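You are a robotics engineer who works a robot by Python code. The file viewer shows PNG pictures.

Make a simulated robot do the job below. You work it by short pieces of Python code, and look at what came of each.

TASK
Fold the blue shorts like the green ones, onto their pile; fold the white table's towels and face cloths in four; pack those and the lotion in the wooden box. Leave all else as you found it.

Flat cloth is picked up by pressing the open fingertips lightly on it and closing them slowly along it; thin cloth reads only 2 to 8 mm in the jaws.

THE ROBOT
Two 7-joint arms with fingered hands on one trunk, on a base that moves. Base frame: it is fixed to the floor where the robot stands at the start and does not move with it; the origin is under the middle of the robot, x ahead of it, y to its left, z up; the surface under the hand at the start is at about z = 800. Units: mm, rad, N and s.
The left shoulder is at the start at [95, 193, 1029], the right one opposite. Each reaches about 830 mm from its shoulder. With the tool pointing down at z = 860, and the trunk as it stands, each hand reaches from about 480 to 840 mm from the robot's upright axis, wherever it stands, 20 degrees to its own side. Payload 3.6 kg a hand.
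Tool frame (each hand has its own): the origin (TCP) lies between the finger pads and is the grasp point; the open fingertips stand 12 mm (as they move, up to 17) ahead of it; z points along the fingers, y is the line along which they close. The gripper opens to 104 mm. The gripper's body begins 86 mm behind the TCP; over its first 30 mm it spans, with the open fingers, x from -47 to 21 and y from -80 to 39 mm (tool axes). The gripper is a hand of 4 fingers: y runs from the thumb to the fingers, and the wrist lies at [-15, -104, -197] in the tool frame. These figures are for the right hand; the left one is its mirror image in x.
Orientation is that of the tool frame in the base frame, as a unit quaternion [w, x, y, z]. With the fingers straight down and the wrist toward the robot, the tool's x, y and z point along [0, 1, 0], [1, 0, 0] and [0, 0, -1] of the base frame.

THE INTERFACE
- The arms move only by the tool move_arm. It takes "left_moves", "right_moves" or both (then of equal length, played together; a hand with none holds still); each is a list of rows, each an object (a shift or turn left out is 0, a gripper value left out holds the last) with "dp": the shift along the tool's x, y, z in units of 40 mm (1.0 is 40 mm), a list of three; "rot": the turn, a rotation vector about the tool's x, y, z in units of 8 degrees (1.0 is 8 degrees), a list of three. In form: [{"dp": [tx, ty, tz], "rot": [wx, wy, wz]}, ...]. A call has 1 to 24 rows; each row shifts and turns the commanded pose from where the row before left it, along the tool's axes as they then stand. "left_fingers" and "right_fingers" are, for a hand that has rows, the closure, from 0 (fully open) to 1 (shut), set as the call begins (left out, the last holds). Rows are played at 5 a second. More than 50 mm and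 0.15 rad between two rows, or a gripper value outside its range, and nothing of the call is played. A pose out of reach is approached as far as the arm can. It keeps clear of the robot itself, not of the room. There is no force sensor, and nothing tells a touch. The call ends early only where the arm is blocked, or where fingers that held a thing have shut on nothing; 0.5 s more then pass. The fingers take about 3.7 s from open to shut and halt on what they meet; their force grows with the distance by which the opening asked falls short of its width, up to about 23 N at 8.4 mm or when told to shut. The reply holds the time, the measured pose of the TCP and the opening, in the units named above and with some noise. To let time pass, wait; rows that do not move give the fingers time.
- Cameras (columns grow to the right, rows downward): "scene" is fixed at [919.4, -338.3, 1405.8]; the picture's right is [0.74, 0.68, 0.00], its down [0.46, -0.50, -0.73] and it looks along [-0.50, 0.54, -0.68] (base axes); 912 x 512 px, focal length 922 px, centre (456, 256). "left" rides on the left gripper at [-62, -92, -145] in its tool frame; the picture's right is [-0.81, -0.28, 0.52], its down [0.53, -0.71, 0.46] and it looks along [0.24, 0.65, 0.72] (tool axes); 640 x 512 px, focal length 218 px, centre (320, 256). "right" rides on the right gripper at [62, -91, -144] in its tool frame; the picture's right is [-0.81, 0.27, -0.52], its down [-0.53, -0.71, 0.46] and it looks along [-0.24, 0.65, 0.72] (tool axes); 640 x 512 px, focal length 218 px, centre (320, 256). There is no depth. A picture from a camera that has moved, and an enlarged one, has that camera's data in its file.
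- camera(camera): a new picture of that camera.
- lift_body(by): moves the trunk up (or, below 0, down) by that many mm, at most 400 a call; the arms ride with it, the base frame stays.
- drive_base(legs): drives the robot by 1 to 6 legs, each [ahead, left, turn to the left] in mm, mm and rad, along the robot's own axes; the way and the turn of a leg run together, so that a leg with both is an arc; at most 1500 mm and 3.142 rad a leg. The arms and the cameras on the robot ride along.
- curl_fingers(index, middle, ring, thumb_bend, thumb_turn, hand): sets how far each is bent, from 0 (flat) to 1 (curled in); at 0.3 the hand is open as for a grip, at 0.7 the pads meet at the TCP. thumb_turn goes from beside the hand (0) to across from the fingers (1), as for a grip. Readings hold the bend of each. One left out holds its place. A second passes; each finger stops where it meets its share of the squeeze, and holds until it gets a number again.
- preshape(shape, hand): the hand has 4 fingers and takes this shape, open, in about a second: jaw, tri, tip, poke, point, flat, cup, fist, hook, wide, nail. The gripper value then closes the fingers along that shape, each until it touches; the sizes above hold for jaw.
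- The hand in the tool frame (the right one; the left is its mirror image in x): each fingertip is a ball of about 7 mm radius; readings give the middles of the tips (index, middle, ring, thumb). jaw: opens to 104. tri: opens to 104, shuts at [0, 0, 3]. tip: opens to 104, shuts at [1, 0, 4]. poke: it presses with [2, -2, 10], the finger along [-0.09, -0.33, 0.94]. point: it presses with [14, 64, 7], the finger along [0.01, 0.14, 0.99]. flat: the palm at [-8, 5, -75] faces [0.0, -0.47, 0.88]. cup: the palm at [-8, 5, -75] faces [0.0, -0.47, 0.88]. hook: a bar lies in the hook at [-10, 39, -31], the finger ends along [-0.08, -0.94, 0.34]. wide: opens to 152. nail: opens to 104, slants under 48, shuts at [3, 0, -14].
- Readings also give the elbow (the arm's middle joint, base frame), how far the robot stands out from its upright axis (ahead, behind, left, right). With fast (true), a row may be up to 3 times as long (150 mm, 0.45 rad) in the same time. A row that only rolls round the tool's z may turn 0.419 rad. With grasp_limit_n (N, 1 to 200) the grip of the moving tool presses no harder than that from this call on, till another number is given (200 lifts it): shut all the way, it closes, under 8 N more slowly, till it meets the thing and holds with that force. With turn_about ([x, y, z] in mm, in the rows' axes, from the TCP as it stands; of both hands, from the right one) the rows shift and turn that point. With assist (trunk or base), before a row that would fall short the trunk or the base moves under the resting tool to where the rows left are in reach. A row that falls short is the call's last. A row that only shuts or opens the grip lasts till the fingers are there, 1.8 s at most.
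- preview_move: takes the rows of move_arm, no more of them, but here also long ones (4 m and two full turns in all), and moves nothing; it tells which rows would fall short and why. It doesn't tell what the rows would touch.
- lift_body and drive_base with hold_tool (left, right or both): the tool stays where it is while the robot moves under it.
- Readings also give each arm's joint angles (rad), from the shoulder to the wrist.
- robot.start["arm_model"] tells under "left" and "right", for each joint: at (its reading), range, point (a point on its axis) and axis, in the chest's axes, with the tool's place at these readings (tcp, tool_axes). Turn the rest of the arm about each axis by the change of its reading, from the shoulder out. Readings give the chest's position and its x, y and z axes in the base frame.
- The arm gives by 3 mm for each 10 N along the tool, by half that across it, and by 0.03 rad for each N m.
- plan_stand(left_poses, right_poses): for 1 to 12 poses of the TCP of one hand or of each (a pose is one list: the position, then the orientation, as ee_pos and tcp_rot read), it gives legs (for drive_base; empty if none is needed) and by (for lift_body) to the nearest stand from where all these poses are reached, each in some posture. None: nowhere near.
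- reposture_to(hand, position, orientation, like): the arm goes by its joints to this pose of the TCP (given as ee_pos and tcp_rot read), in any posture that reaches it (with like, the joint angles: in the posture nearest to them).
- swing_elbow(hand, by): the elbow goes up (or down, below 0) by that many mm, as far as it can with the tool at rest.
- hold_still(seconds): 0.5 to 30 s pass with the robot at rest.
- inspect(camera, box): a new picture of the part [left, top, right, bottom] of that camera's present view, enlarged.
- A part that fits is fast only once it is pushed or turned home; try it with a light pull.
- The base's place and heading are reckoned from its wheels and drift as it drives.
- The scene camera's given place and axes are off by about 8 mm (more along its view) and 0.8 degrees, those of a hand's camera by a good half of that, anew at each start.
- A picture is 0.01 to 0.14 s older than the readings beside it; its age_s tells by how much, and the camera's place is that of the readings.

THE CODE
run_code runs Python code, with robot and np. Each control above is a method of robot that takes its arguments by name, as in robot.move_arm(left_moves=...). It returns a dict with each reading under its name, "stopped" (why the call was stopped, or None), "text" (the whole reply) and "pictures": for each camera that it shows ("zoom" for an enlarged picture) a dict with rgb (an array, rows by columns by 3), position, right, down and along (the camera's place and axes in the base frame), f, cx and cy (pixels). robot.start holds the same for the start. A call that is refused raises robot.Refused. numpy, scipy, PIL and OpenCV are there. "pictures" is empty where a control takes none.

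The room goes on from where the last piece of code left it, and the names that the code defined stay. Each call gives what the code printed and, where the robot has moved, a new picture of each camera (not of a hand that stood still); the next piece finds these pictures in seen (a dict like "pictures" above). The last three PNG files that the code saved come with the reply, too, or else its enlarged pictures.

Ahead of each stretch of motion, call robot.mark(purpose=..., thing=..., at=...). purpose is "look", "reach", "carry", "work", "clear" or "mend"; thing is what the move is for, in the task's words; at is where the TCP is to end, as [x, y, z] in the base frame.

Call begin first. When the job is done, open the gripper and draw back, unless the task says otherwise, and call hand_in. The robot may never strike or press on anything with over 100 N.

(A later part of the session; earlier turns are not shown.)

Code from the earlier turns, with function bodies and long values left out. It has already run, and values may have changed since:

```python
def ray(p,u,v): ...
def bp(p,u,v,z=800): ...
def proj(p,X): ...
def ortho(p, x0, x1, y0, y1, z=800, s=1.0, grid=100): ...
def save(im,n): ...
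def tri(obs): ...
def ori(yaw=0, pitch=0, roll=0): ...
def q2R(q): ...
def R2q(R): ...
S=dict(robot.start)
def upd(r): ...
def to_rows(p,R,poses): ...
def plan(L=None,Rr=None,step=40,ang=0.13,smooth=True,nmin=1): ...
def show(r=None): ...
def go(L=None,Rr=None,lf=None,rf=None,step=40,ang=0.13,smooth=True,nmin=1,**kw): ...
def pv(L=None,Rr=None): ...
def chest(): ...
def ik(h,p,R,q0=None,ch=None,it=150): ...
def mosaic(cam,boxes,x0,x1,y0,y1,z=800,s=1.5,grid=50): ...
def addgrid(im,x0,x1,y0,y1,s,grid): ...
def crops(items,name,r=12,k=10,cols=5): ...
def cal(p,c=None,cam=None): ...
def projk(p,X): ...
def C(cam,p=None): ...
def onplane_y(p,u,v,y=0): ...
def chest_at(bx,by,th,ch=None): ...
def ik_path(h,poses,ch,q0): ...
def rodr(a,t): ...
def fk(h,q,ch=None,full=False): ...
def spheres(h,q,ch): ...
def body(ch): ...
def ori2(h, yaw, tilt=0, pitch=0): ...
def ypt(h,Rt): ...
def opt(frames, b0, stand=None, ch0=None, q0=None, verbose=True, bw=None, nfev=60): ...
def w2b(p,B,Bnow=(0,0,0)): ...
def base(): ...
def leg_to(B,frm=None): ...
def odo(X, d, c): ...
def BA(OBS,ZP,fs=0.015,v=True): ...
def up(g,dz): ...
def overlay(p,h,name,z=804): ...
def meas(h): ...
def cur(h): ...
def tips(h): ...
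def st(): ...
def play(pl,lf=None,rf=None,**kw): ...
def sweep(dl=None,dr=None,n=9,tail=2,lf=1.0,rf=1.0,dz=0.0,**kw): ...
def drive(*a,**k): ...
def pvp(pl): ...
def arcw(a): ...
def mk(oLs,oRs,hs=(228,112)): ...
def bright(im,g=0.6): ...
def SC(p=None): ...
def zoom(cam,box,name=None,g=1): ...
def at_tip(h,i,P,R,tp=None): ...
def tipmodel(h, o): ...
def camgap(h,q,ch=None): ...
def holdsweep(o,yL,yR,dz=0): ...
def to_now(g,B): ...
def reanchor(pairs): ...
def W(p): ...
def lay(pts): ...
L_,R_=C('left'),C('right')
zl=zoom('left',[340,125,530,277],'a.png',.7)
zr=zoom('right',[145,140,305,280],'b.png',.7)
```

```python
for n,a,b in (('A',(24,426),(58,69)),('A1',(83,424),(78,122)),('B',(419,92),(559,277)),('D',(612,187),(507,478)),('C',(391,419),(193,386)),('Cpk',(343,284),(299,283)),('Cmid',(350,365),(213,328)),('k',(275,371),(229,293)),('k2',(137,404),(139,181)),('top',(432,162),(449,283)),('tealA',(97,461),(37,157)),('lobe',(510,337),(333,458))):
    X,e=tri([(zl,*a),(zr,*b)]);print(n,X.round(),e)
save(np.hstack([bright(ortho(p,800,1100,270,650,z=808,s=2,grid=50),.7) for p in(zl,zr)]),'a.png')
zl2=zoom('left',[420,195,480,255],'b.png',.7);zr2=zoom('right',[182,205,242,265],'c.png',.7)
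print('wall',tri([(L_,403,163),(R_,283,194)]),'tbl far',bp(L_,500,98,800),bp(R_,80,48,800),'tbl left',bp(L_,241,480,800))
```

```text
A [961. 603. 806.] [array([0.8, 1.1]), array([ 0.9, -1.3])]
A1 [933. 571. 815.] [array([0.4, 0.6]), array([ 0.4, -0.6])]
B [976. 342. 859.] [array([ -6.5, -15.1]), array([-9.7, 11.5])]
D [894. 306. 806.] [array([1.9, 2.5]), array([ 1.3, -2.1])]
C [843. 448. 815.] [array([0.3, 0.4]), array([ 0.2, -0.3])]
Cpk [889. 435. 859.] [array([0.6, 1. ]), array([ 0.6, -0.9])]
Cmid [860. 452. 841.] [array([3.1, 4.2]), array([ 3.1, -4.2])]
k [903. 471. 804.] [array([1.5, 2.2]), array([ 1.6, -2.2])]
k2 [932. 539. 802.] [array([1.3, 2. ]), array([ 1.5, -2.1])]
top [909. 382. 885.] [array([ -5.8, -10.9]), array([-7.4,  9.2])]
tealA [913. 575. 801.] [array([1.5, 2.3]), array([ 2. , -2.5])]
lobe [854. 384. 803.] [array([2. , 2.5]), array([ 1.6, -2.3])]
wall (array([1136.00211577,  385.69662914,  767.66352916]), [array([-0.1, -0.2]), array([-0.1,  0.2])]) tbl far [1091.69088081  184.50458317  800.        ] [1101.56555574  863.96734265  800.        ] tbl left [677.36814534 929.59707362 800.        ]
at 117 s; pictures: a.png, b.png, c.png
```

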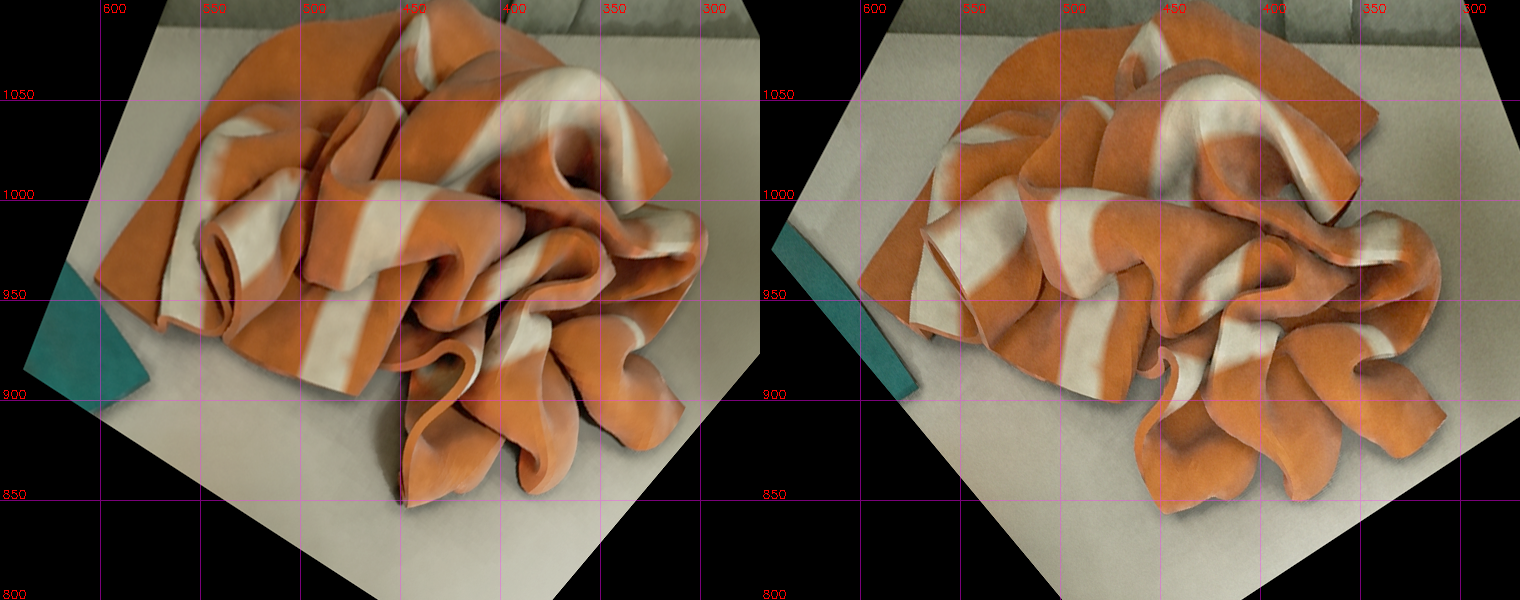

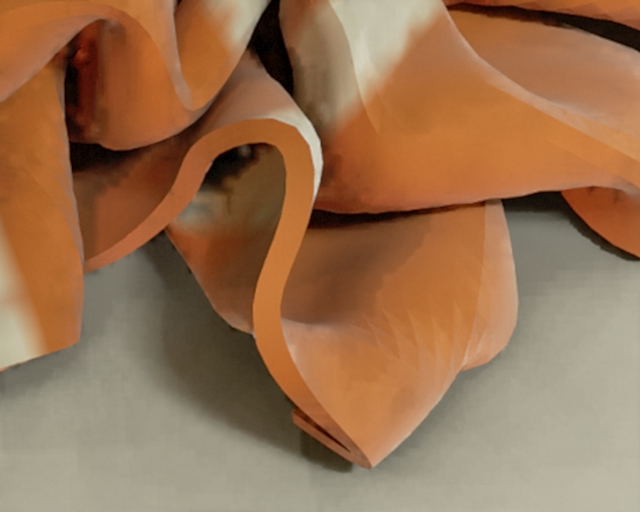

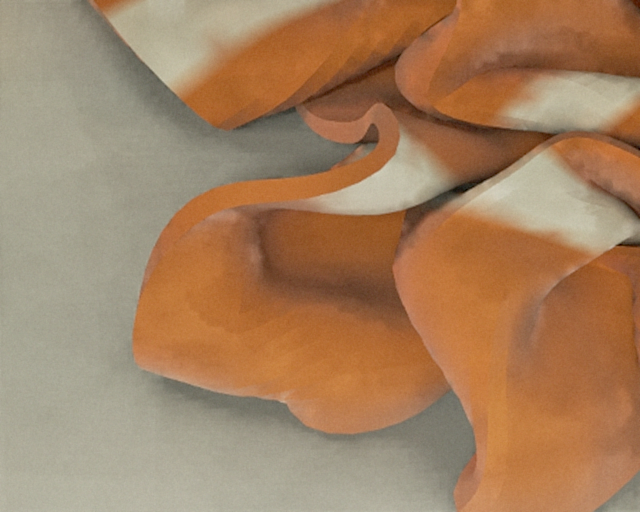

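```python
d=ray(L_,312,226);print('room corner',L_['position']+d*(1135-L_['position'][0])/d[0])
gL=([984,576,812.8],ori2('left',-35,3,0));gR=([856,450,816],ori2('right',85,3,0))
B3=(255,410,0.5);ch=chest_at(*B3)
for h,g in(('left',gL),('right',gR)):
    q,e1,e2,el=ik(h,*g,None,ch);print(h,q.round(2),round(e1),el.round(),camgap(h,q,ch))
robot.mark(purpose='reach',thing='orange towel, two corners of a long edge',at=gL[0])
drive(B3)
WL=[([950,585,930],ori2('left',-25,2,0)),up(gL,50)];WR=[([850,400,950],ori2('right',60,2,0)),up(gR,62)]
pl=plan(WL,WR,step=40,ang=0.14)
if pvp(pl): play(pl,0.635,0.7);st();show()
```

```text
room corner [1135.          666.0660377   768.04447049]
left [ 2.07  0.53 -1.35  1.    1.46 -0.99 -0.2 ] 0 [629. 738. 997.] (np.float64(94.0), np.float64(9.0))
right [ 2.01  0.35 -1.3   1.28  1.67 -1.15 -0.65] 0 [651. 140. 979.] (np.float64(84.0), np.float64(43.0))
11 rows; every row is in reach
left [984.1 575.9 863.1] d [0. 0. 0.] [-34.9   3.    0.2] open 39.2 j [2.128, 0.515, -1.292, 1.014, 1.438, -1.091, -0.175]
   tips [[1002.3, 555.3, 858.5], [1011.5, 570.6, 859.9], [1021.7, 583.4, 864.0], [961.9, 592.1, 859.9]]
right [855.7 450.1 877.7] d [0. 0. 0.] [85.2  2.8  0. ] open 32.5 j [2.07, 0.347, -1.192, 1.288, 1.672, -1.285, -0.609]
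   tips [[852.4, 472.8, 873.1], [868.7, 471.9, 874.3], [885.1, 471.3, 879.6], [853.7, 427.3, 874.5]]
t 121.0 base [255.9 417.3   0.5] stopped None
left [984.1, 575.9, 863.1] [-0.011, 0.886, 0.462, 0.024] open 39.2 j [2.128, 0.515, -1.292, 1.014, 1.438, -1.091, -0.175] elb [633.0, 741.0, 1018.0]
right [855.7, 450.1, 877.7] [0.024, 0.042, 0.999, -0.001] open 32.5 j [2.07, 0.347, -1.192, 1.288, 1.672, -1.285, -0.609] elb [656.0, 146.0, 1002.0]
t 121.0 base [255.9, 417.3, 0.009] chest [335.5, 415.5, 1043.6] stopped None
at 121 s; pictures: scene, right, left
```

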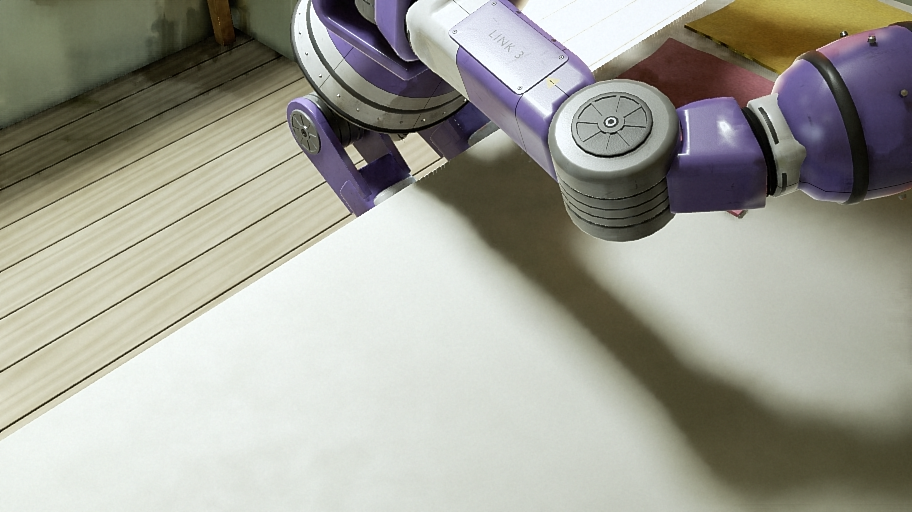

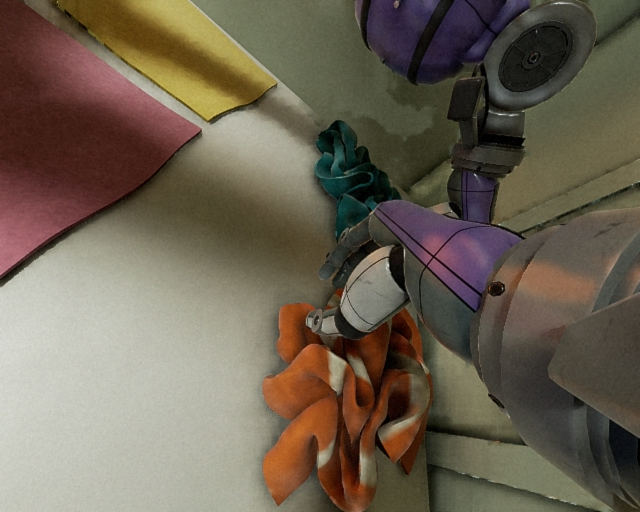

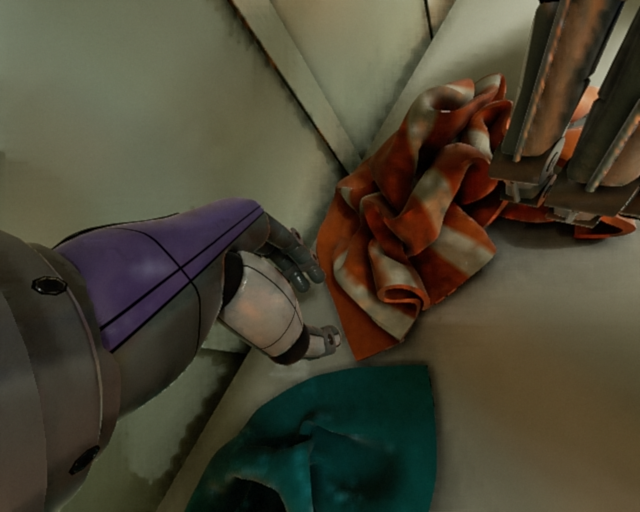

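```python
zl=zoom('left',[270,220,470,380]);zr=zoom('right',[240,240,400,368])
zl['rgb']=bright(zl['rgb'],.55);zr['rgb']=bright(zr['rgb'],.65)
overlay(zl,'left','a.png',805);overlay(zr,'right','b.png',812)
print('A',bp(C('left'),357,362,805),'C',bp(C('right'),281,305,815),tri([(C('right'),281,305),(C('left'),636,228)]))
zoom('left',[480,170,640,270],'c.png',.55);
```

```text
A [961.57348912 605.24937494 805.        ] C [840.7734274  453.05710475 815.        ] (array([840.12101316, 449.44238289, 821.83655794]), [array([1.1, 1.2]), array([3.9, 1.7])])
at 121 s; pictures: a.png, b.png, c.png
```

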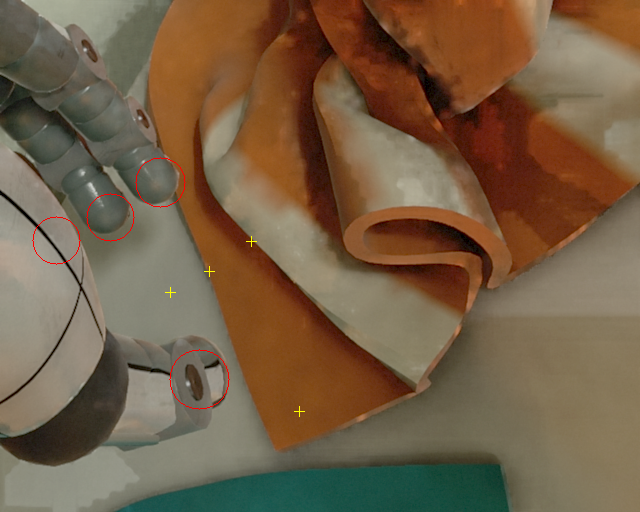

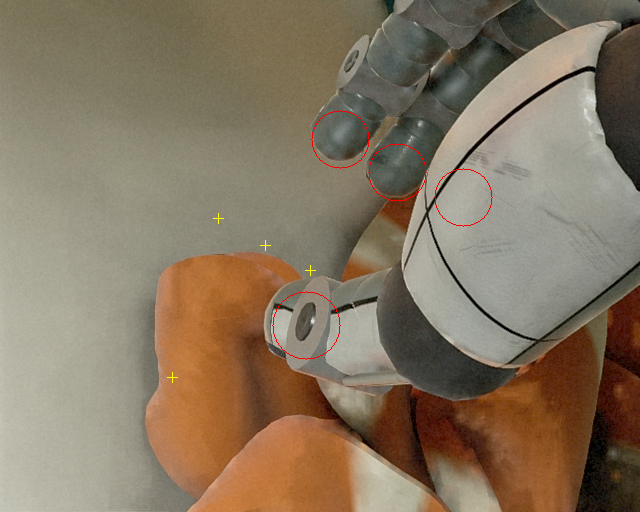

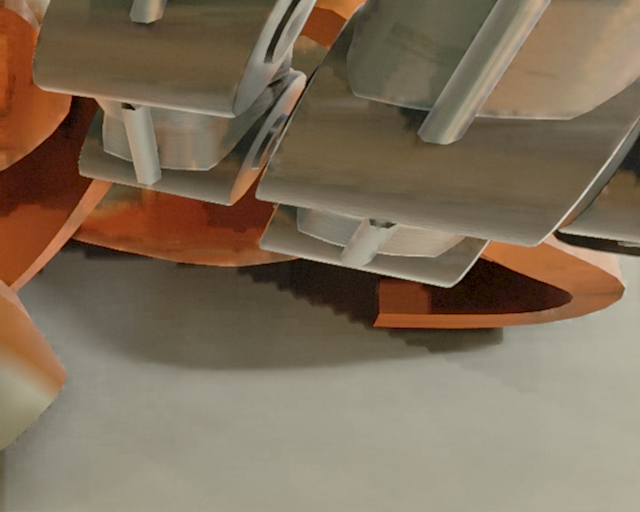

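```python
gL=([985.5,579,812.6],ori2('left',-35,3,0));gR=([855,452,817],ori2('right',85,3,0))
go([up(gL,8),gL],[up(gR,8),gR],step=14);st()
if not S['stopped']:
    sweep(16,0,n=7,tail=2);st();print(S['left_fingertips'],S['right_fingertips'])
    zl=zoom('left',[270,220,470,380],'a.png',.55);zr=zoom('right',[240,240,400,368],'b.png',.65)
```

```text
left [985.1 578.6 814.4] d [-0.4 -0.4  1.8] [-34.9   3.    0.3] open 39.2 j [2.037, 0.518, -1.288, 1.009, 1.407, -1.011, -0.195]
   tips [[1003.3, 558.0, 809.9], [1012.5, 573.2, 811.2], [1022.7, 586.1, 815.4], [962.9, 594.8, 811.1]]
right [854.9 452.  818.1] d [-0.1  0.   1.1] [85.   2.9  0. ] open 32.5 j [1.962, 0.353, -1.215, 1.302, 1.606, -1.204, -0.641]
   tips [[851.7, 474.7, 813.5], [868.0, 473.7, 814.8], [884.4, 473.1, 820.1], [852.8, 429.2, 814.9]]
t 122.4 base [255.9 417.3   0.5] stopped None
left [998.5 570.1 815. ] d [-0.1  0.3  2.4] [-34.8   3.1   0.2] open 0.0 j [2.049, 0.445, -1.279, 0.892, 1.415, -1.012, -0.244]
   tips [[996.9, 563.4, 810.5], [1005.4, 580.3, 811.4], [1013.9, 593.6, 816.7], [989.0, 576.8, 810.5]]
right [854.6 452.  818.1] d [-0.4  0.   1.1] [85.   2.9  0. ] open 0.0 j [1.96, 0.354, -1.215, 1.302, 1.606, -1.203, -0.641]
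   tips [[850.8, 457.8, 812.6], [869.5, 454.7, 813.0], [882.2, 449.4, 818.4], [854.5, 440.6, 814.1]]
t 124.7 base [255.9 417.3   0.5] stopped None
[[-6.6, 2.5, 4.2], [12.1, -0.2, 4.3], [28.1, -0.8, -0.2], [-0.2, -11.6, 4.5]] [[4.6, 5.4, 5.3], [-14.3, 4.0, 5.8], [-27.7, -0.2, 1.1], [-0.7, -11.4, 4.0]]
at 125 s; pictures: scene, right, left, a.png, b.png
```

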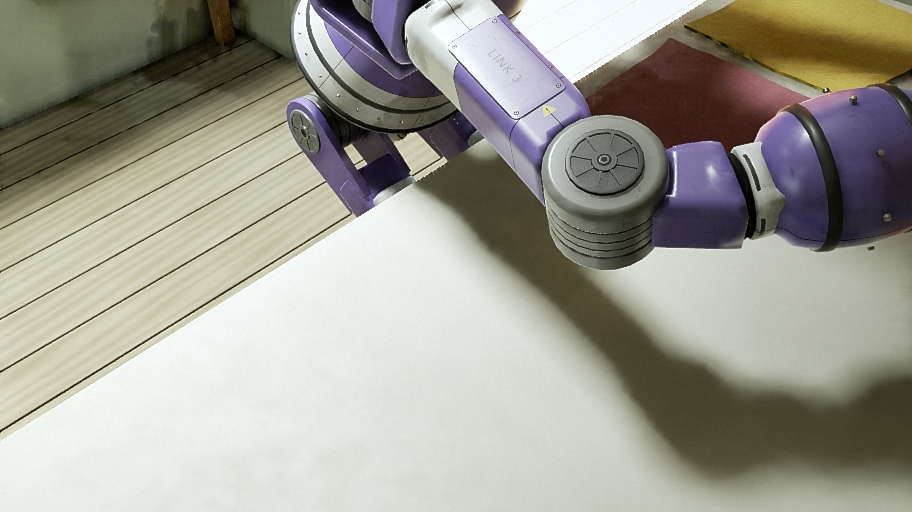

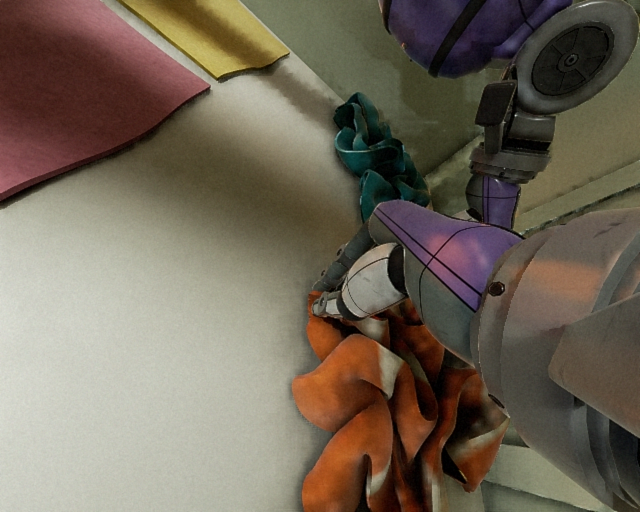

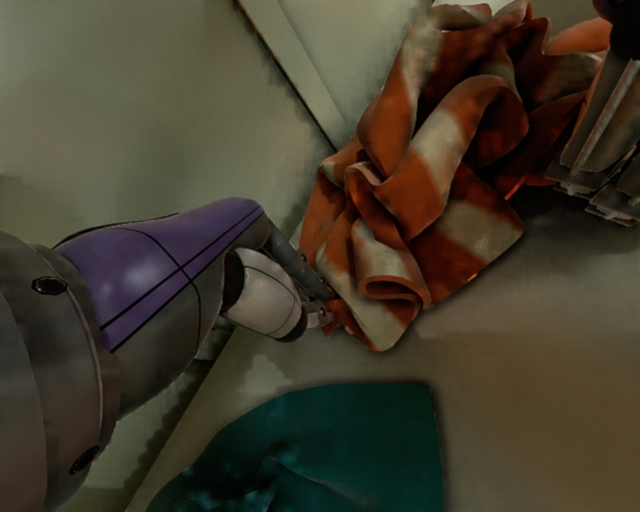

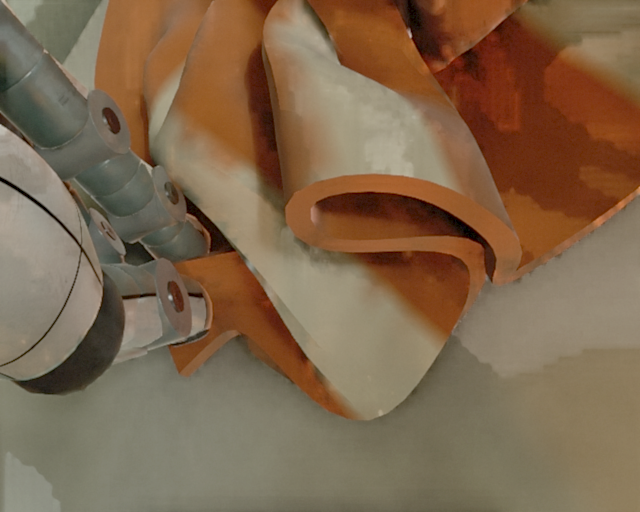

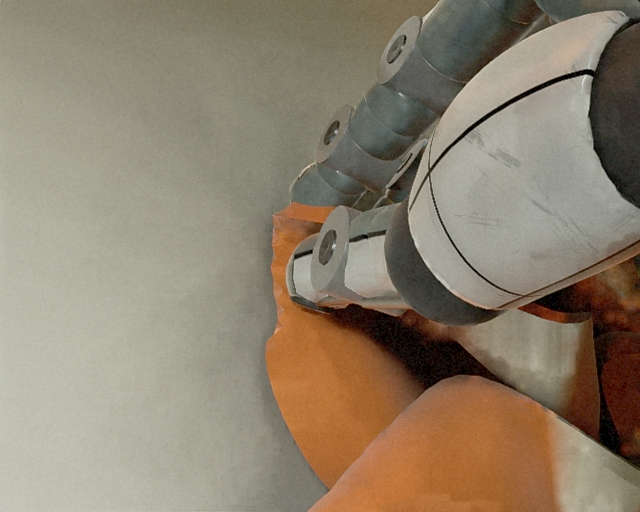

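```python
WL=[([985,568,880],ori2('left',-30,3,0)),([920,570,1020],ori2('left',-15,0,5)),([850,580,1150],ori2('left',-5,0,15))]
WR=[([852,440,880],ori2('right',85,3,0)),([850,340,1020],ori2('right',85,10,0)),([850,220,1150],ori2('right',85,20,0))]
pl=plan(WL,WR,step=30)
if pvp(pl):
    robot.mark(purpose='work',thing='spread the orange towel',at=WL[-1][0]);play(pl);st();show()
```

```text
14 rows; every row is in reach
left [ 850.   580.1 1150.7] d [0. 0. 0.] [-5.2  0.1 14.9] open 0.0 j [2.632, 0.742, -1.206, 1.646, 1.281, -1.566, 0.768]
   tips [[855.5, 574.2, 1147.1], [844.3, 592.7, 1149.0], [851.7, 608.2, 1150.7], [843.2, 582.2, 1146.7]]
right [ 848.3  219.5 1150.7] d [0. 0. 0.] [85.1 20.   0.2] open 0.0 j [2.532, 0.658, -0.963, 1.103, 1.815, -1.752, -0.925]
   tips [[846.3, 225.1, 1144.2], [864.0, 222.2, 1150.2], [874.6, 217.0, 1159.2], [849.4, 208.0, 1147.2]]
t 128.3 base [255.9 417.3   0.5] stopped None
left [850.0, 580.1, 1150.7] [0.095, 0.732, 0.669, 0.088] open 0.0 j [2.632, 0.742, -1.206, 1.646, 1.281, -1.566, 0.768] elb [570.0, 801.0, 1143.0]
right [848.3, 219.5, 1150.7] [0.174, 0.042, 0.984, -0.006] open 0.0 j [2.532, 0.658, -0.963, 1.103, 1.815, -1.752, -0.925] elb [598.0, 54.0, 1130.0]
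t 128.3 base [255.9, 417.3, 0.009] chest [336.1, 415.4, 1042.3] stopped None
at 128 s; pictures: scene, right, left
```

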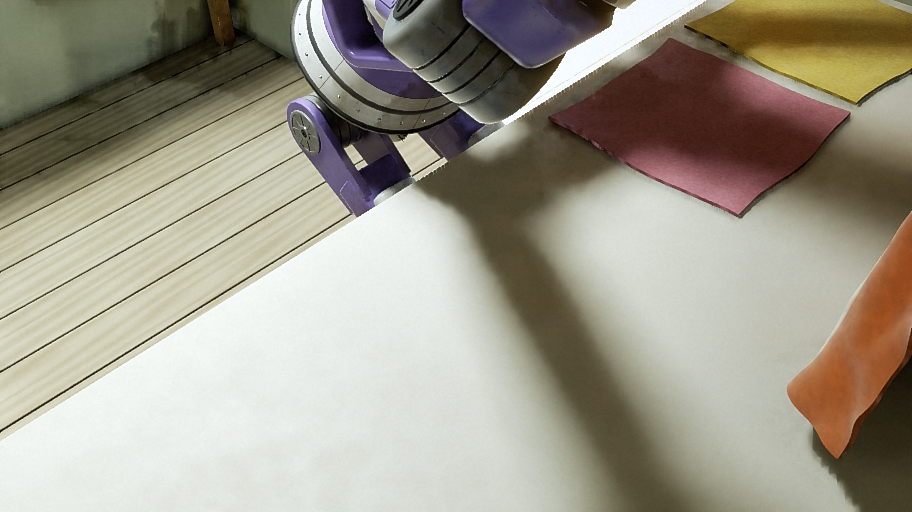

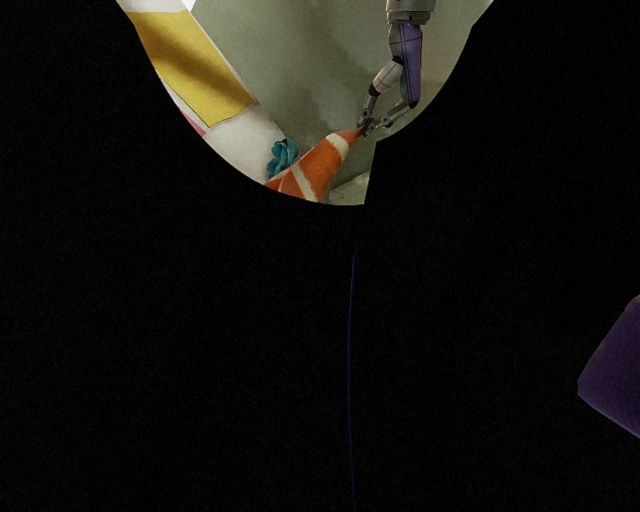

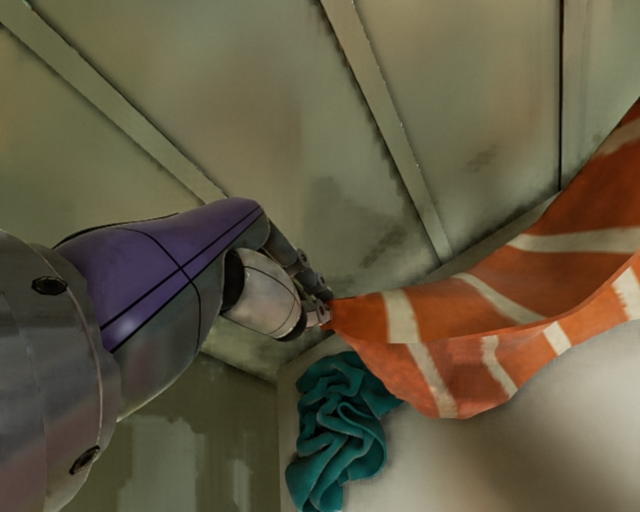

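```python
L_=C('left')
def onx(p,u,v,x):
    d=ray(p,u,v);o=p['position'];return o+d*(x-o[0])/d[0]
top=[(335,298),(385,291),(403,289),(455,273),(467,269),(510,241),(522,232),(560,195),(594,153),(604,140),(640,97)]
for x in(850,865):
    P=np.array([onx(L_,u,v,x) for u,v in top]);print(x,P[:,1:].round().tolist());print(np.r_[0,np.cumsum(np.linalg.norm(np.diff(P,axis=0),axis=1))].round())
sc=SC();print('scene corner',bp(sc,838,457,805),onx(sc,838,457,850),onx(sc,787,392,830))
zoom('left',[300,80,640,430],'a.png',.7);zoom('right',[240,80,440,210],'b.png',.7);
```

```text
850 [[567.0, 1147.0], [533.0, 1122.0], [520.0, 1111.0], [476.0, 1091.0], [465.0, 1087.0], [426.0, 1088.0], [415.0, 1089.0], [383.0, 1103.0], [358.0, 1121.0], [352.0, 1126.0], [331.0, 1141.0]]
[  0.  43.  60. 108. 119. 159. 170. 204. 235. 243. 269.]
865 [[572.0, 1133.0], [533.0, 1104.0], [519.0, 1092.0], [470.0, 1070.0], [458.0, 1065.0], [414.0, 1066.0], [402.0, 1068.0], [366.0, 1083.0], [338.0, 1103.0], [331.0, 1109.0], [308.0, 1125.0]]
[  0.  48.  67. 121. 133. 178. 190. 229. 263. 272. 301.]
scene corner [869.81878803 177.86664629 805.        ] [850.         325.14934878 626.46828362] [830.         121.62969416 904.28698511]
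at 132 s; pictures: a.png, b.png
```

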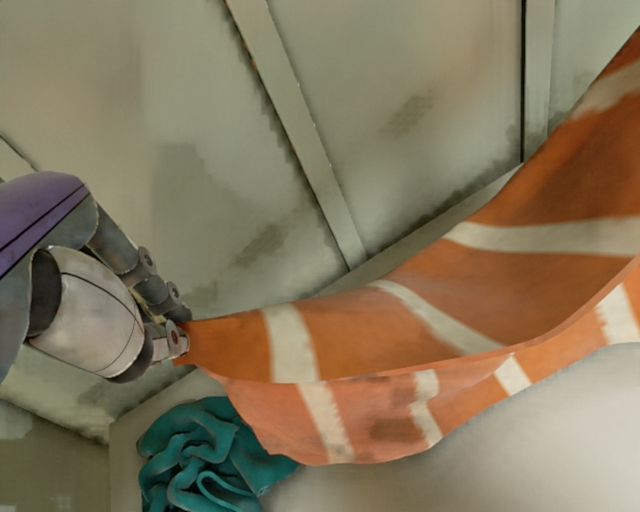

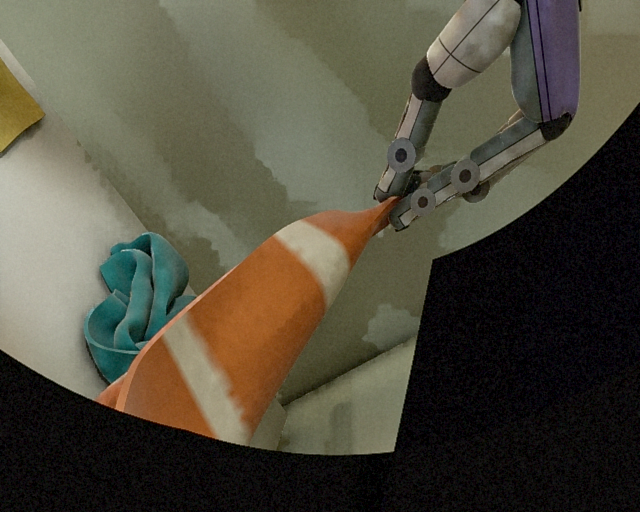

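```python
zl=zoom('left',[300,80,640,430]);zr=zoom('right',[240,80,440,210])
P=[]
for a,b in(((272,381),(302,220)),((320,381),(275,236)),((462,357),(186,313)),((505,347),(163,330)),((264,310),(351,266)),((294,302),(328,307)),((367,286),(252,432))):
    X,e=tri([(zl,*a),(zr,*b)]);P.append(X);print(X.round(),e)
P=np.array(P);print(np.linalg.norm(np.diff(np.r_[[meas('left')[0]],P[:4]],axis=0),axis=1).round())
```

```text
[ 820.  553. 1106.] [array([0.9, 1.2]), array([1.1, 0.6])]
[ 814.  532. 1095.] [array([0.1, 0.1]), array([0.1, 0.1])]
[ 804.  466. 1060.] [array([1.5, 1.4]), array([1.4, 1. ])]
[ 800.  447. 1055.] [array([2.4, 2. ]), array([2. , 1.4])]
[ 851.  534. 1121.] [array([-0.5, -0.7]), array([-0.8, -0.2])]
[ 858.  517. 1104.] [array([-0.4, -0.5]), array([-0.7, -0.2])]
[ 881.  465. 1044.] [array([0.8, 0.8]), array([1.2, 0.5])]
[60. 24. 75. 20.]
at 133 s; pictures: 189_zoom.png, 190_zoom.png
```

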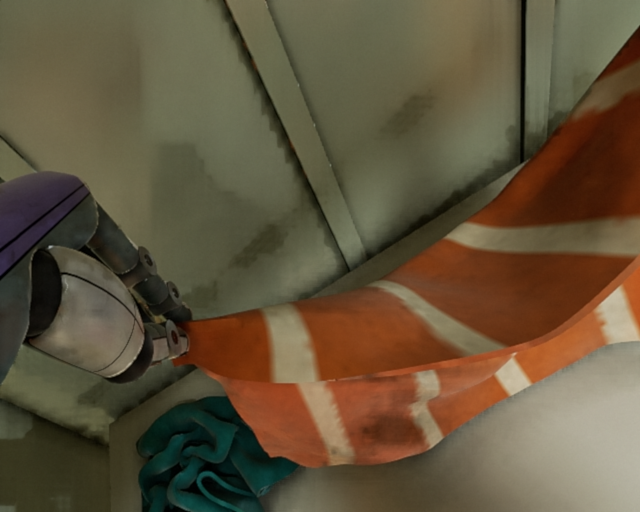

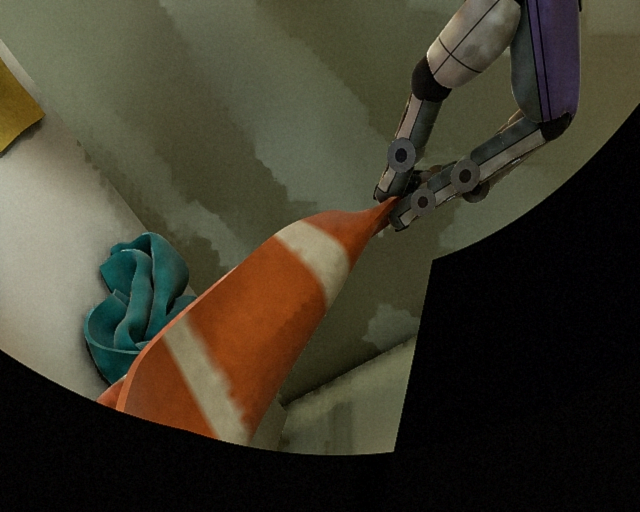

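```python
WL=[([850,625,1185],ori2('left',-10,0,25))];WR=[([850,200,1185],ori2('right',55,20,15))]
pl=plan(WL,WR,step=15,ang=0.1)
if pvp(pl):
    play(pl);robot.mark(purpose='carry',thing='orange towel to the free middle of the table',at=[550,240,1185])
    drive((-45,35,0));st();show()
```

```text
6 rows; every row is in reach
left [ 547.9  240.2 1185.1] d [0. 0. 0.] [-9.9  0.2 25.2] open 0.0 j [2.604, 0.894, -1.117, 1.696, 1.278, -1.415, 0.616]
   tips [[553.4, 233.8, 1182.6], [543.7, 253.1, 1182.3], [551.9, 268.0, 1185.0], [542.4, 241.8, 1180.4]]
right [ 548.9 -184.4 1185. ] d [0. 0. 0.] [55.1 20.3 15.2] open 0.0 j [2.543, 0.848, -0.972, 1.421, 1.639, -1.47, -0.344]
   tips [[548.3, -177.3, 1179.4], [564.6, -189.5, 1185.7], [569.1, -201.5, 1193.2], [546.4, -194.5, 1179.3]]
t 139.0 base [-41.6  29.    0.8] stopped None
left [547.9, 240.2, 1185.1] [0.166, 0.747, 0.628, 0.142] open 0.0 j [2.604, 0.894, -1.117, 1.696, 1.278, -1.415, 0.616] elb [238.9, 453.0, 1125.0]
right [548.9, -184.4, 1185.0] [0.206, 0.315, 0.924, 0.072] open 0.0 j [2.543, 0.848, -0.972, 1.421, 1.639, -1.47, -0.344] elb [263.0, -377.0, 1119.0]
t 139.0 base [-41.6, 29.0, 0.014] chest [34.4, 29.6, 1041.4] stopped None
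at 139 s; pictures: scene, right, left
```

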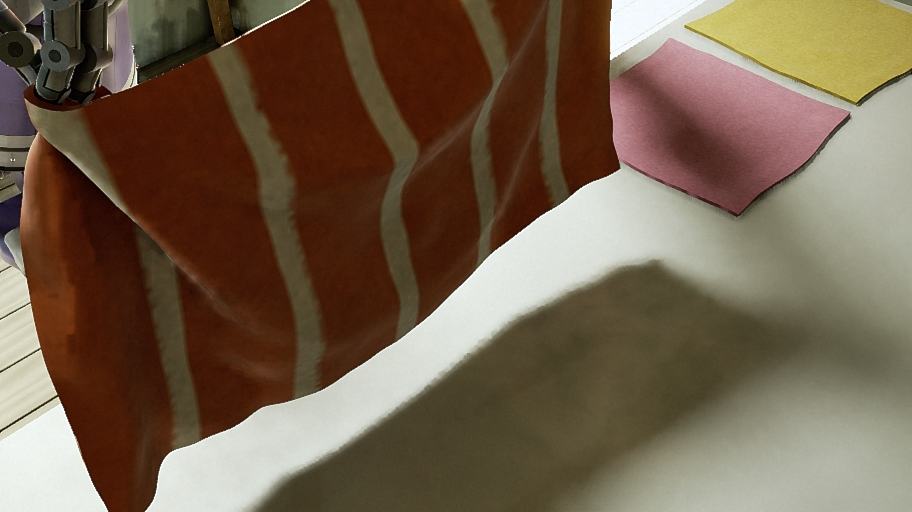

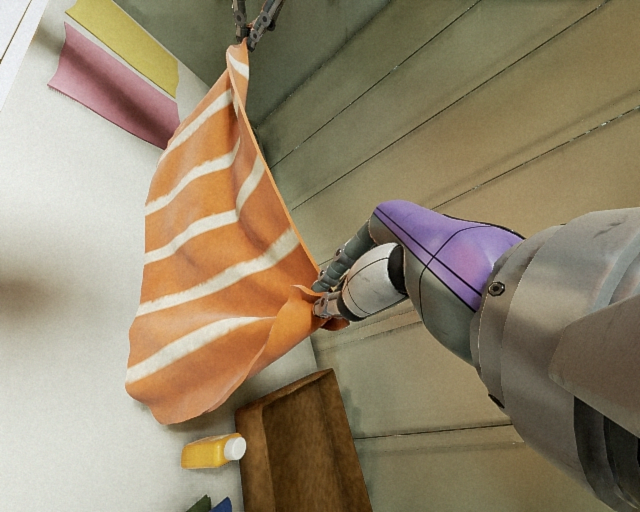

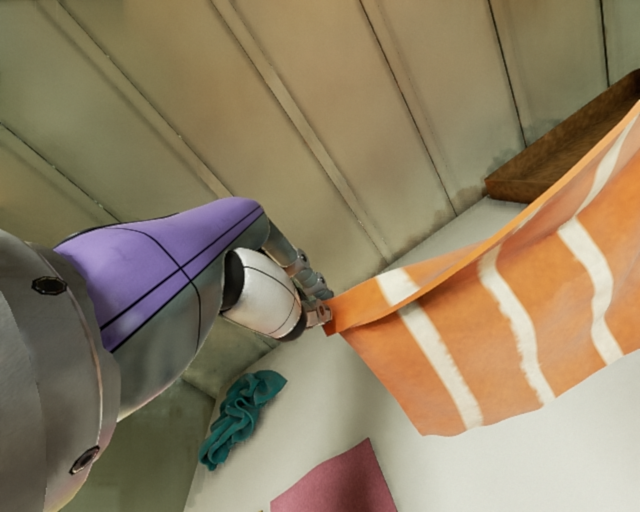

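```python
L_,R_=C('left'),C('right')
print('pink',bp(L_,369,437,806),bp(R_,48,85,807),'box',bp(R_,331,368,881),bp(L_,485,179,881))
reanchor([((664.7,367.4),bp(L_,369,437,806)),((413.1,375.6),bp(R_,48,85,807)),((1022.5,-322.6),bp(R_,331,368,881))])
sc=SC()
print('B',tri([(L_,421,435),(sc,620,169)]))
print('s1 bottom',tri([(L_,475,427),(sc,560,203)]),'s2',tri([(L_,548,403),(sc,483,260),(R_,145,209)]),'s3',tri([(L_,615,360),(sc,405,334),(R_,144,259)]),'s4',tri([(sc,305,396),(R_,137,310)]),'s5',tri([(sc,187,445),(R_,126,377)]))
print('top s3',tri([(sc,345,0),(R_,258,164)]),'top s4',tri([(sc,222,47),(R_,294,235)]))
zoom('scene',[0,30,260,260],'a.png',.55);zoom('right',[200,230,380,430],'b.png',.9);zoom('right',[190,10,300,150],'c.png',.9);
```

```text
pink [657.89877285 379.16548416 806.        ] [402.54364546 385.81980116 807.        ] box [1022.94367507 -296.74522409  881.        ] [1042.16425176 -295.19419813  881.        ]
odo [-5.638  15.9467  0.0182] [array([-3. ,  3.5]), array([0.7, 0.5]), array([ 2.3, -3.9])]
B (array([577.24584985, 270.67365449, 888.54485441]), [array([1.3, 0.5]), array([ 1.6, -0.7])])
s1 bottom (array([558.83614442, 203.18110185, 877.68669277]), [array([0.3, 0.1]), array([ 0.3, -0.1])]) s2 (array([545.88954905, 111.03282417, 862.38373077]), [array([0.5, 1.3]), array([-0.9, -0.4]), array([1.2, 0.4])]) s3 (array([550.59898117,   9.04743618, 851.28438923]), [array([1.2, 1.4]), array([-1.4,  0.7]), array([ 1.5, -0.4])]) s4 (array([540.01917709, -86.94320664, 851.80387805]), [array([ 0.4, -0.4]), array([-0.1,  0.2])]) s5 (array([ 524.1650678 , -182.55984025,  869.69129021]), [array([-2.5,  1.6]), array([ 0.5, -1.7])])
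top s3 (array([ 541.2879778 ,   -9.41178678, 1154.65228585]), [array([ 0.1, -0.3]), array([-0. ,  0.1])]) top s4 (array([ 556.78492332, -107.21022275, 1168.77869584]), [array([-2.4,  4.9]), array([ 0.9, -2.5])])
at 143 s; pictures: a.png, b.png, c.png
```

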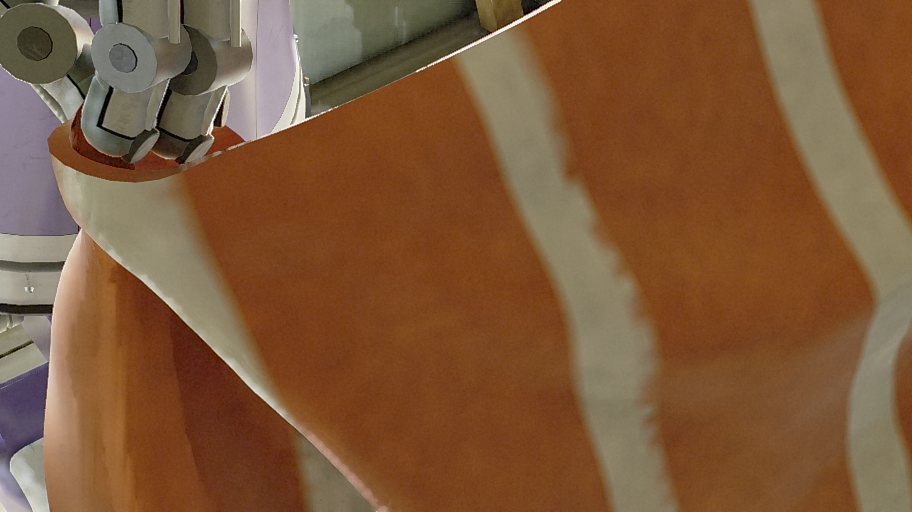

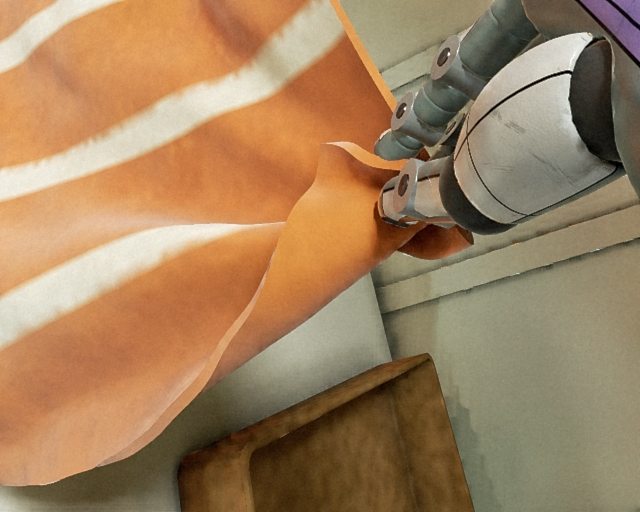

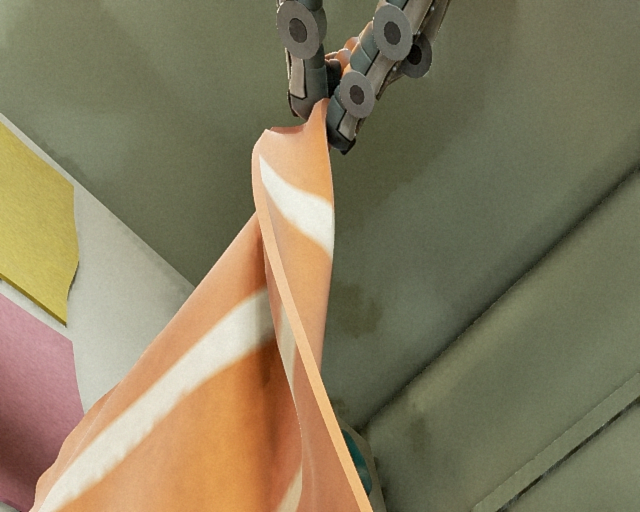

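```python
yl,yr=243,-189
def two(pts,oL,oR,yl,yr): return [([x,yl,z],ori2('left',*a)) for (x,z),a in zip(pts,oL)],[([x,yr,z],ori2('right',*b)) for (x,z),b in zip(pts,oR)]
pts=[(490,1168),(485,1140),(545,1075),(615,1008),(668,955),(655,915),(605,878),(540,840),(522,824)]
oL=[(-10,0,18),(-10,0,15),(-10,0,10),(-10,0,5),(-10,0,0),(-10,0,5),(-10,0,10),(-10,0,15),(-10,0,15)]
oR=[(80,15,15),(90,15,15),(105,10,15),(115,5,12),(120,0,10),(120,0,8),(120,3,5),(120,5,0),(120,5,0)]
WL,WR=two(pts,oL,oR,yl,yr)
pl=plan(WL,WR,step=25);ok=pvp(pl)
o=ik_path('right',pl['right'],None,S['right_joint angles']);print([(x[3].round().tolist(),camgap('right',x[0])[0]) for x in o[::4]])
```

```text
24 rows; right hand would fall short: row 10, 11, 12, 13, 14, 15, 16 (row 10: joint 6 at its end (1 is at the shoulder); short by 8.0 mm and 0.017 rad; another posture of the arm reaches the last pose; with assist the robot looks for a place from which the rows are in reach)
[([257.0, -385.0, 1114.0], np.float64(76.0)), ([263.0, -389.0, 1084.0], np.float64(46.0)), ([320.0, -312.0, 1098.0], np.float64(19.0)), ([351.0, -230.0, 1098.0], np.float64(50.0)), ([360.0, -217.0, 1065.0], np.float64(59.0)), ([359.0, -228.0, 1044.0], np.float64(65.0))]
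at 143 s; pictures: scene
```

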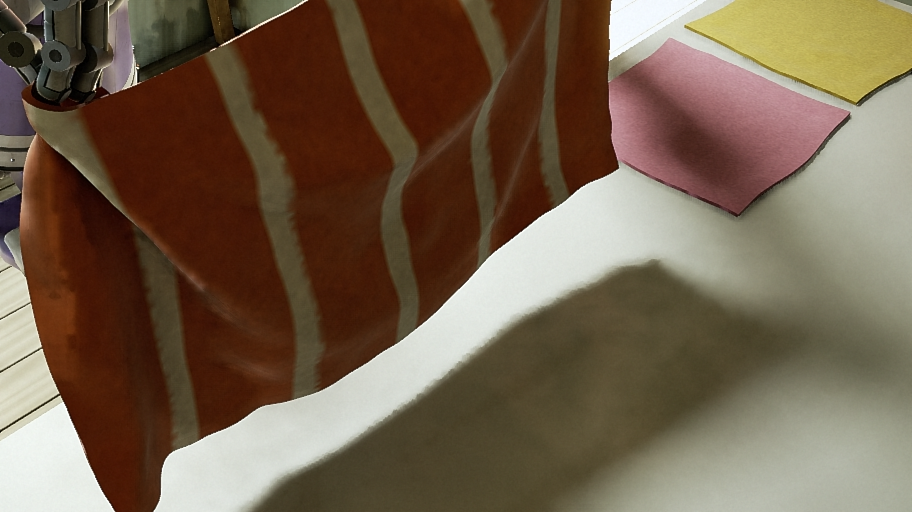

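```python
oR=[(70,18,18),(76,18,18),(82,18,20),(85,18,20),(85,18,20),(88,15,18),(95,10,14),(105,6,8),(110,5,3)]
WL,WR=two(pts,oL,oR,yl,yr)
pl=plan(WL,WR,step=25);ok=pvp(pl)
o=ik_path('right',pl['right'],None,S['right_joint angles']);print([(x[3].round().tolist(),camgap('right',x[0])[0]) for x in o[::4]])
if ok:
    robot.mark(purpose='work',thing='first fold of the orange towel: lay the lower half',at=WL[4][0])
    go(WL[:5],WR[:5],step=20);st()
```

```text
23 rows; every row is in reach
[([252.0, -390.0, 1111.0], np.float64(80.0)), ([232.0, -419.0, 1059.0], np.float64(69.0)), ([267.0, -391.0, 1035.0], np.float64(62.0)), ([312.0, -339.0, 1028.0], np.float64(58.0)), ([330.0, -309.0, 1011.0], np.float64(57.0)), ([295.0, -354.0, 976.0], np.float64(48.0))]
left [668.2 243.7 954.3] d [0. 0. 0.] [-9.9 -0.2 -0.1] open 0.0 j [2.29, 0.616, -1.292, 1.138, 1.292, -1.285, 0.33]
   tips [[672.1, 237.5, 949.3], [663.4, 256.7, 954.4], [672.2, 271.5, 954.4], [660.1, 246.2, 952.3]]
right [ 667.8 -188.   954.9] d [0. 0. 0.] [85.1 18.1 19.8] open 0.0 j [2.129, 0.581, -0.89, 0.641, 1.953, -1.454, -1.477]
   tips [[664.0, -181.1, 950.8], [683.7, -182.6, 955.0], [694.1, -193.0, 961.9], [668.8, -195.8, 948.3]]
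t 146.7 base [-41.4  29.3   0.8] stopped None
at 147 s; pictures: scene, right, left
```

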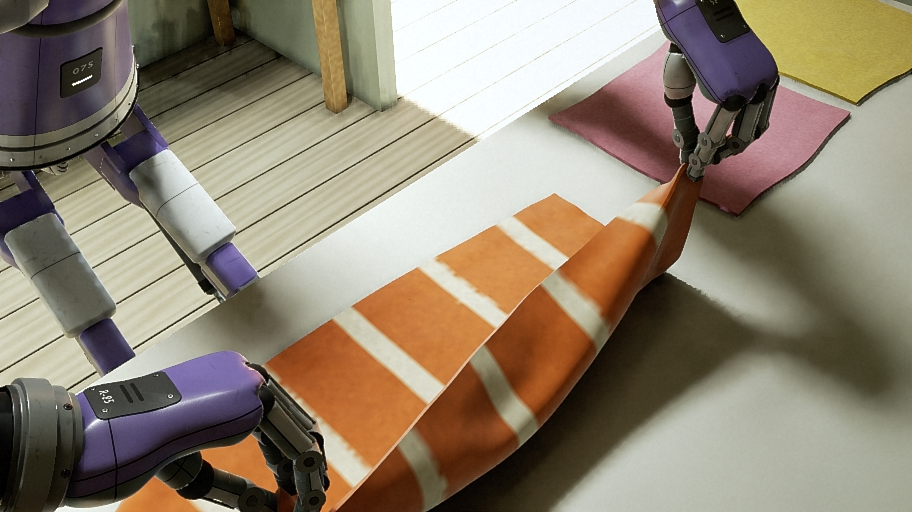

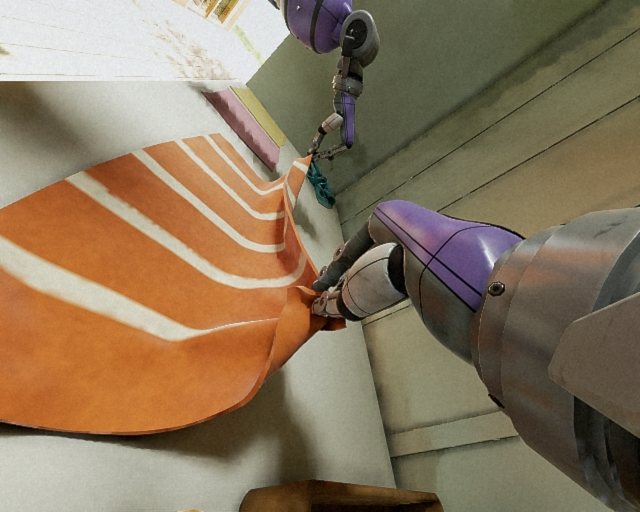

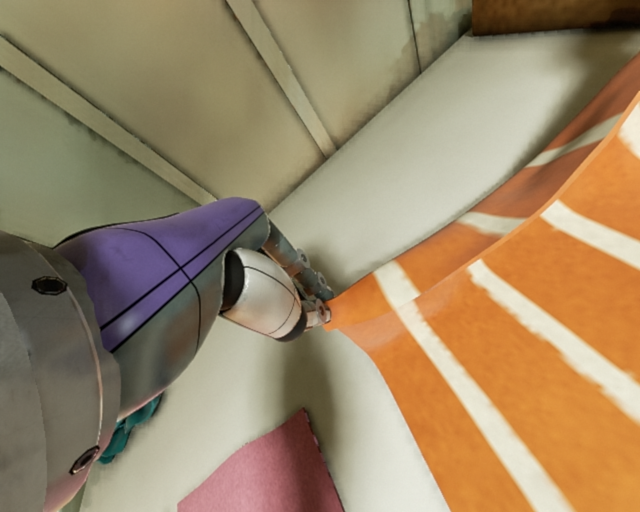

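```python
L_,R_=C('left'),C('right');sc=SC()
save(np.hstack([ortho(p,420,780,-320,340,z=804,s=1.1,grid=50) for p in(sc,R_)]),'a.png')
print('B',bp(sc,555,193,804),bp(R_,219,133,804))
for a in((505,219),(426,263),(342,313),(268,361),(120,505)):print(bp(sc,*a,804).round())
print('held edge s1',tri([(sc,626,210),(L_,405,302)]),'s2',tri([(sc,549,277),(L_,475,265)]),'s3',tri([(sc,477,351),(L_,549,208)]))
```

```text
B [493.83581814 284.86942513 804.        ] [494.95917974 286.87344029 804.        ]
[482. 218. 804.]
[469. 117. 804.]
[458.  17. 804.]
[454. -65. 804.]
[ 484. -230.  804.]
held edge s1 (array([637.68045116, 189.74285646, 923.75946506]), [array([ 3.3, -0.7]), array([3.7, 0.7])]) s2 (array([629.93826638, 117.96572354, 891.79715016]), [array([16.1,  0.3]), array([19.5,  2. ])]) s3 (array([633.81490816,  30.96958402, 873.23304537]), [array([20.7,  3.9]), array([27.8, -1.3])])
at 147 s; pictures: a.png
```

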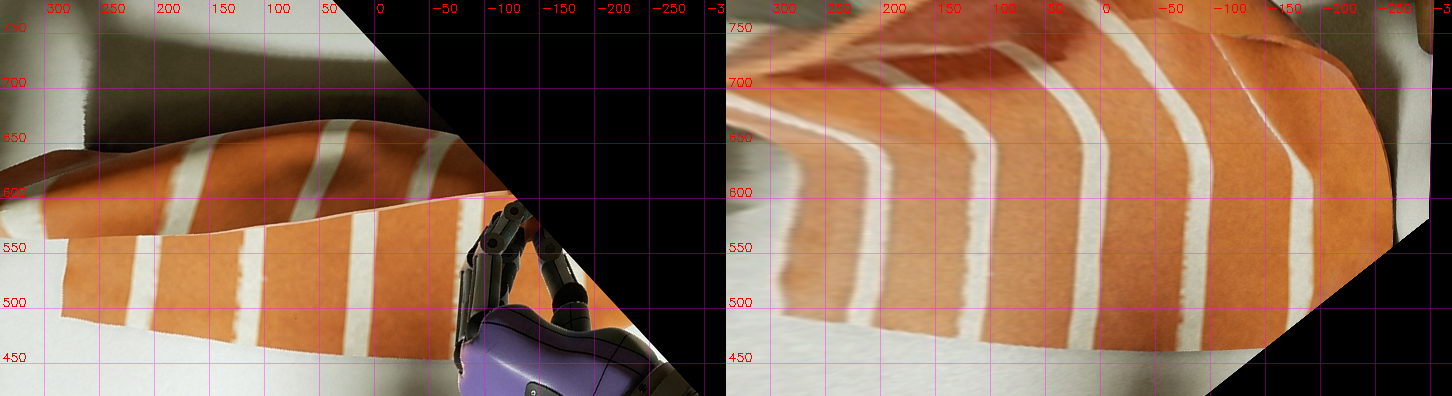

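```python
WL=[([655,262,922],ori2('left',-8,0,5)),([605,270,885],ori2('left',-5,0,10)),([545,271,848],ori2('left',-3,0,15))]
WR=[([655,-193,922],ori2('right',90,15,18)),([600,-197,885],ori2('right',100,10,16)),([532,-198,848],ori2('right',110,6,14))]
pl=plan(WL,WR,step=18);ok=pvp(pl)
o=ik_path('right',pl['right'],None,S['right_joint angles']);print([(x[3].round().tolist(),camgap('right',x[0])[0]) for x in o[::3]])
if ok:
    robot.mark(purpose='work',thing='first fold of the orange towel',at=WL[-1][0]);play(pl);st()
```

```text
11 rows; every row is in reach
[([334.0, -301.0, 1030.0], np.float64(59.0)), ([337.0, -294.0, 1022.0], np.float64(54.0)), ([320.0, -323.0, 995.0], np.float64(48.0)), ([299.0, -347.0, 973.0], np.float64(44.0))]
left [545.  272.4 848.4] d [0. 0. 0.] [-3.1 -0.3 15. ] open 0.0 j [1.957, 1.168, -1.335, 2.084, 0.752, -1.047, 1.025]
   tips [[550.7, 266.7, 844.9], [539.9, 283.3, 846.4], [545.7, 300.5, 848.2], [538.2, 273.3, 844.6]]
right [ 532.2 -197.6  848.4] d [0. 0. 0.] [109.6   5.8  14. ] open 0.0 j [1.885, 0.756, -0.941, 1.005, 2.066, -1.768, -1.595]
   tips [[524.9, -194.0, 844.7], [543.4, -185.6, 844.7], [558.5, -188.9, 850.0], [535.4, -205.5, 841.9]]
t 149.9 base [-41.3  29.4   0.8] stopped None
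at 150 s; pictures: scene, right, left
```

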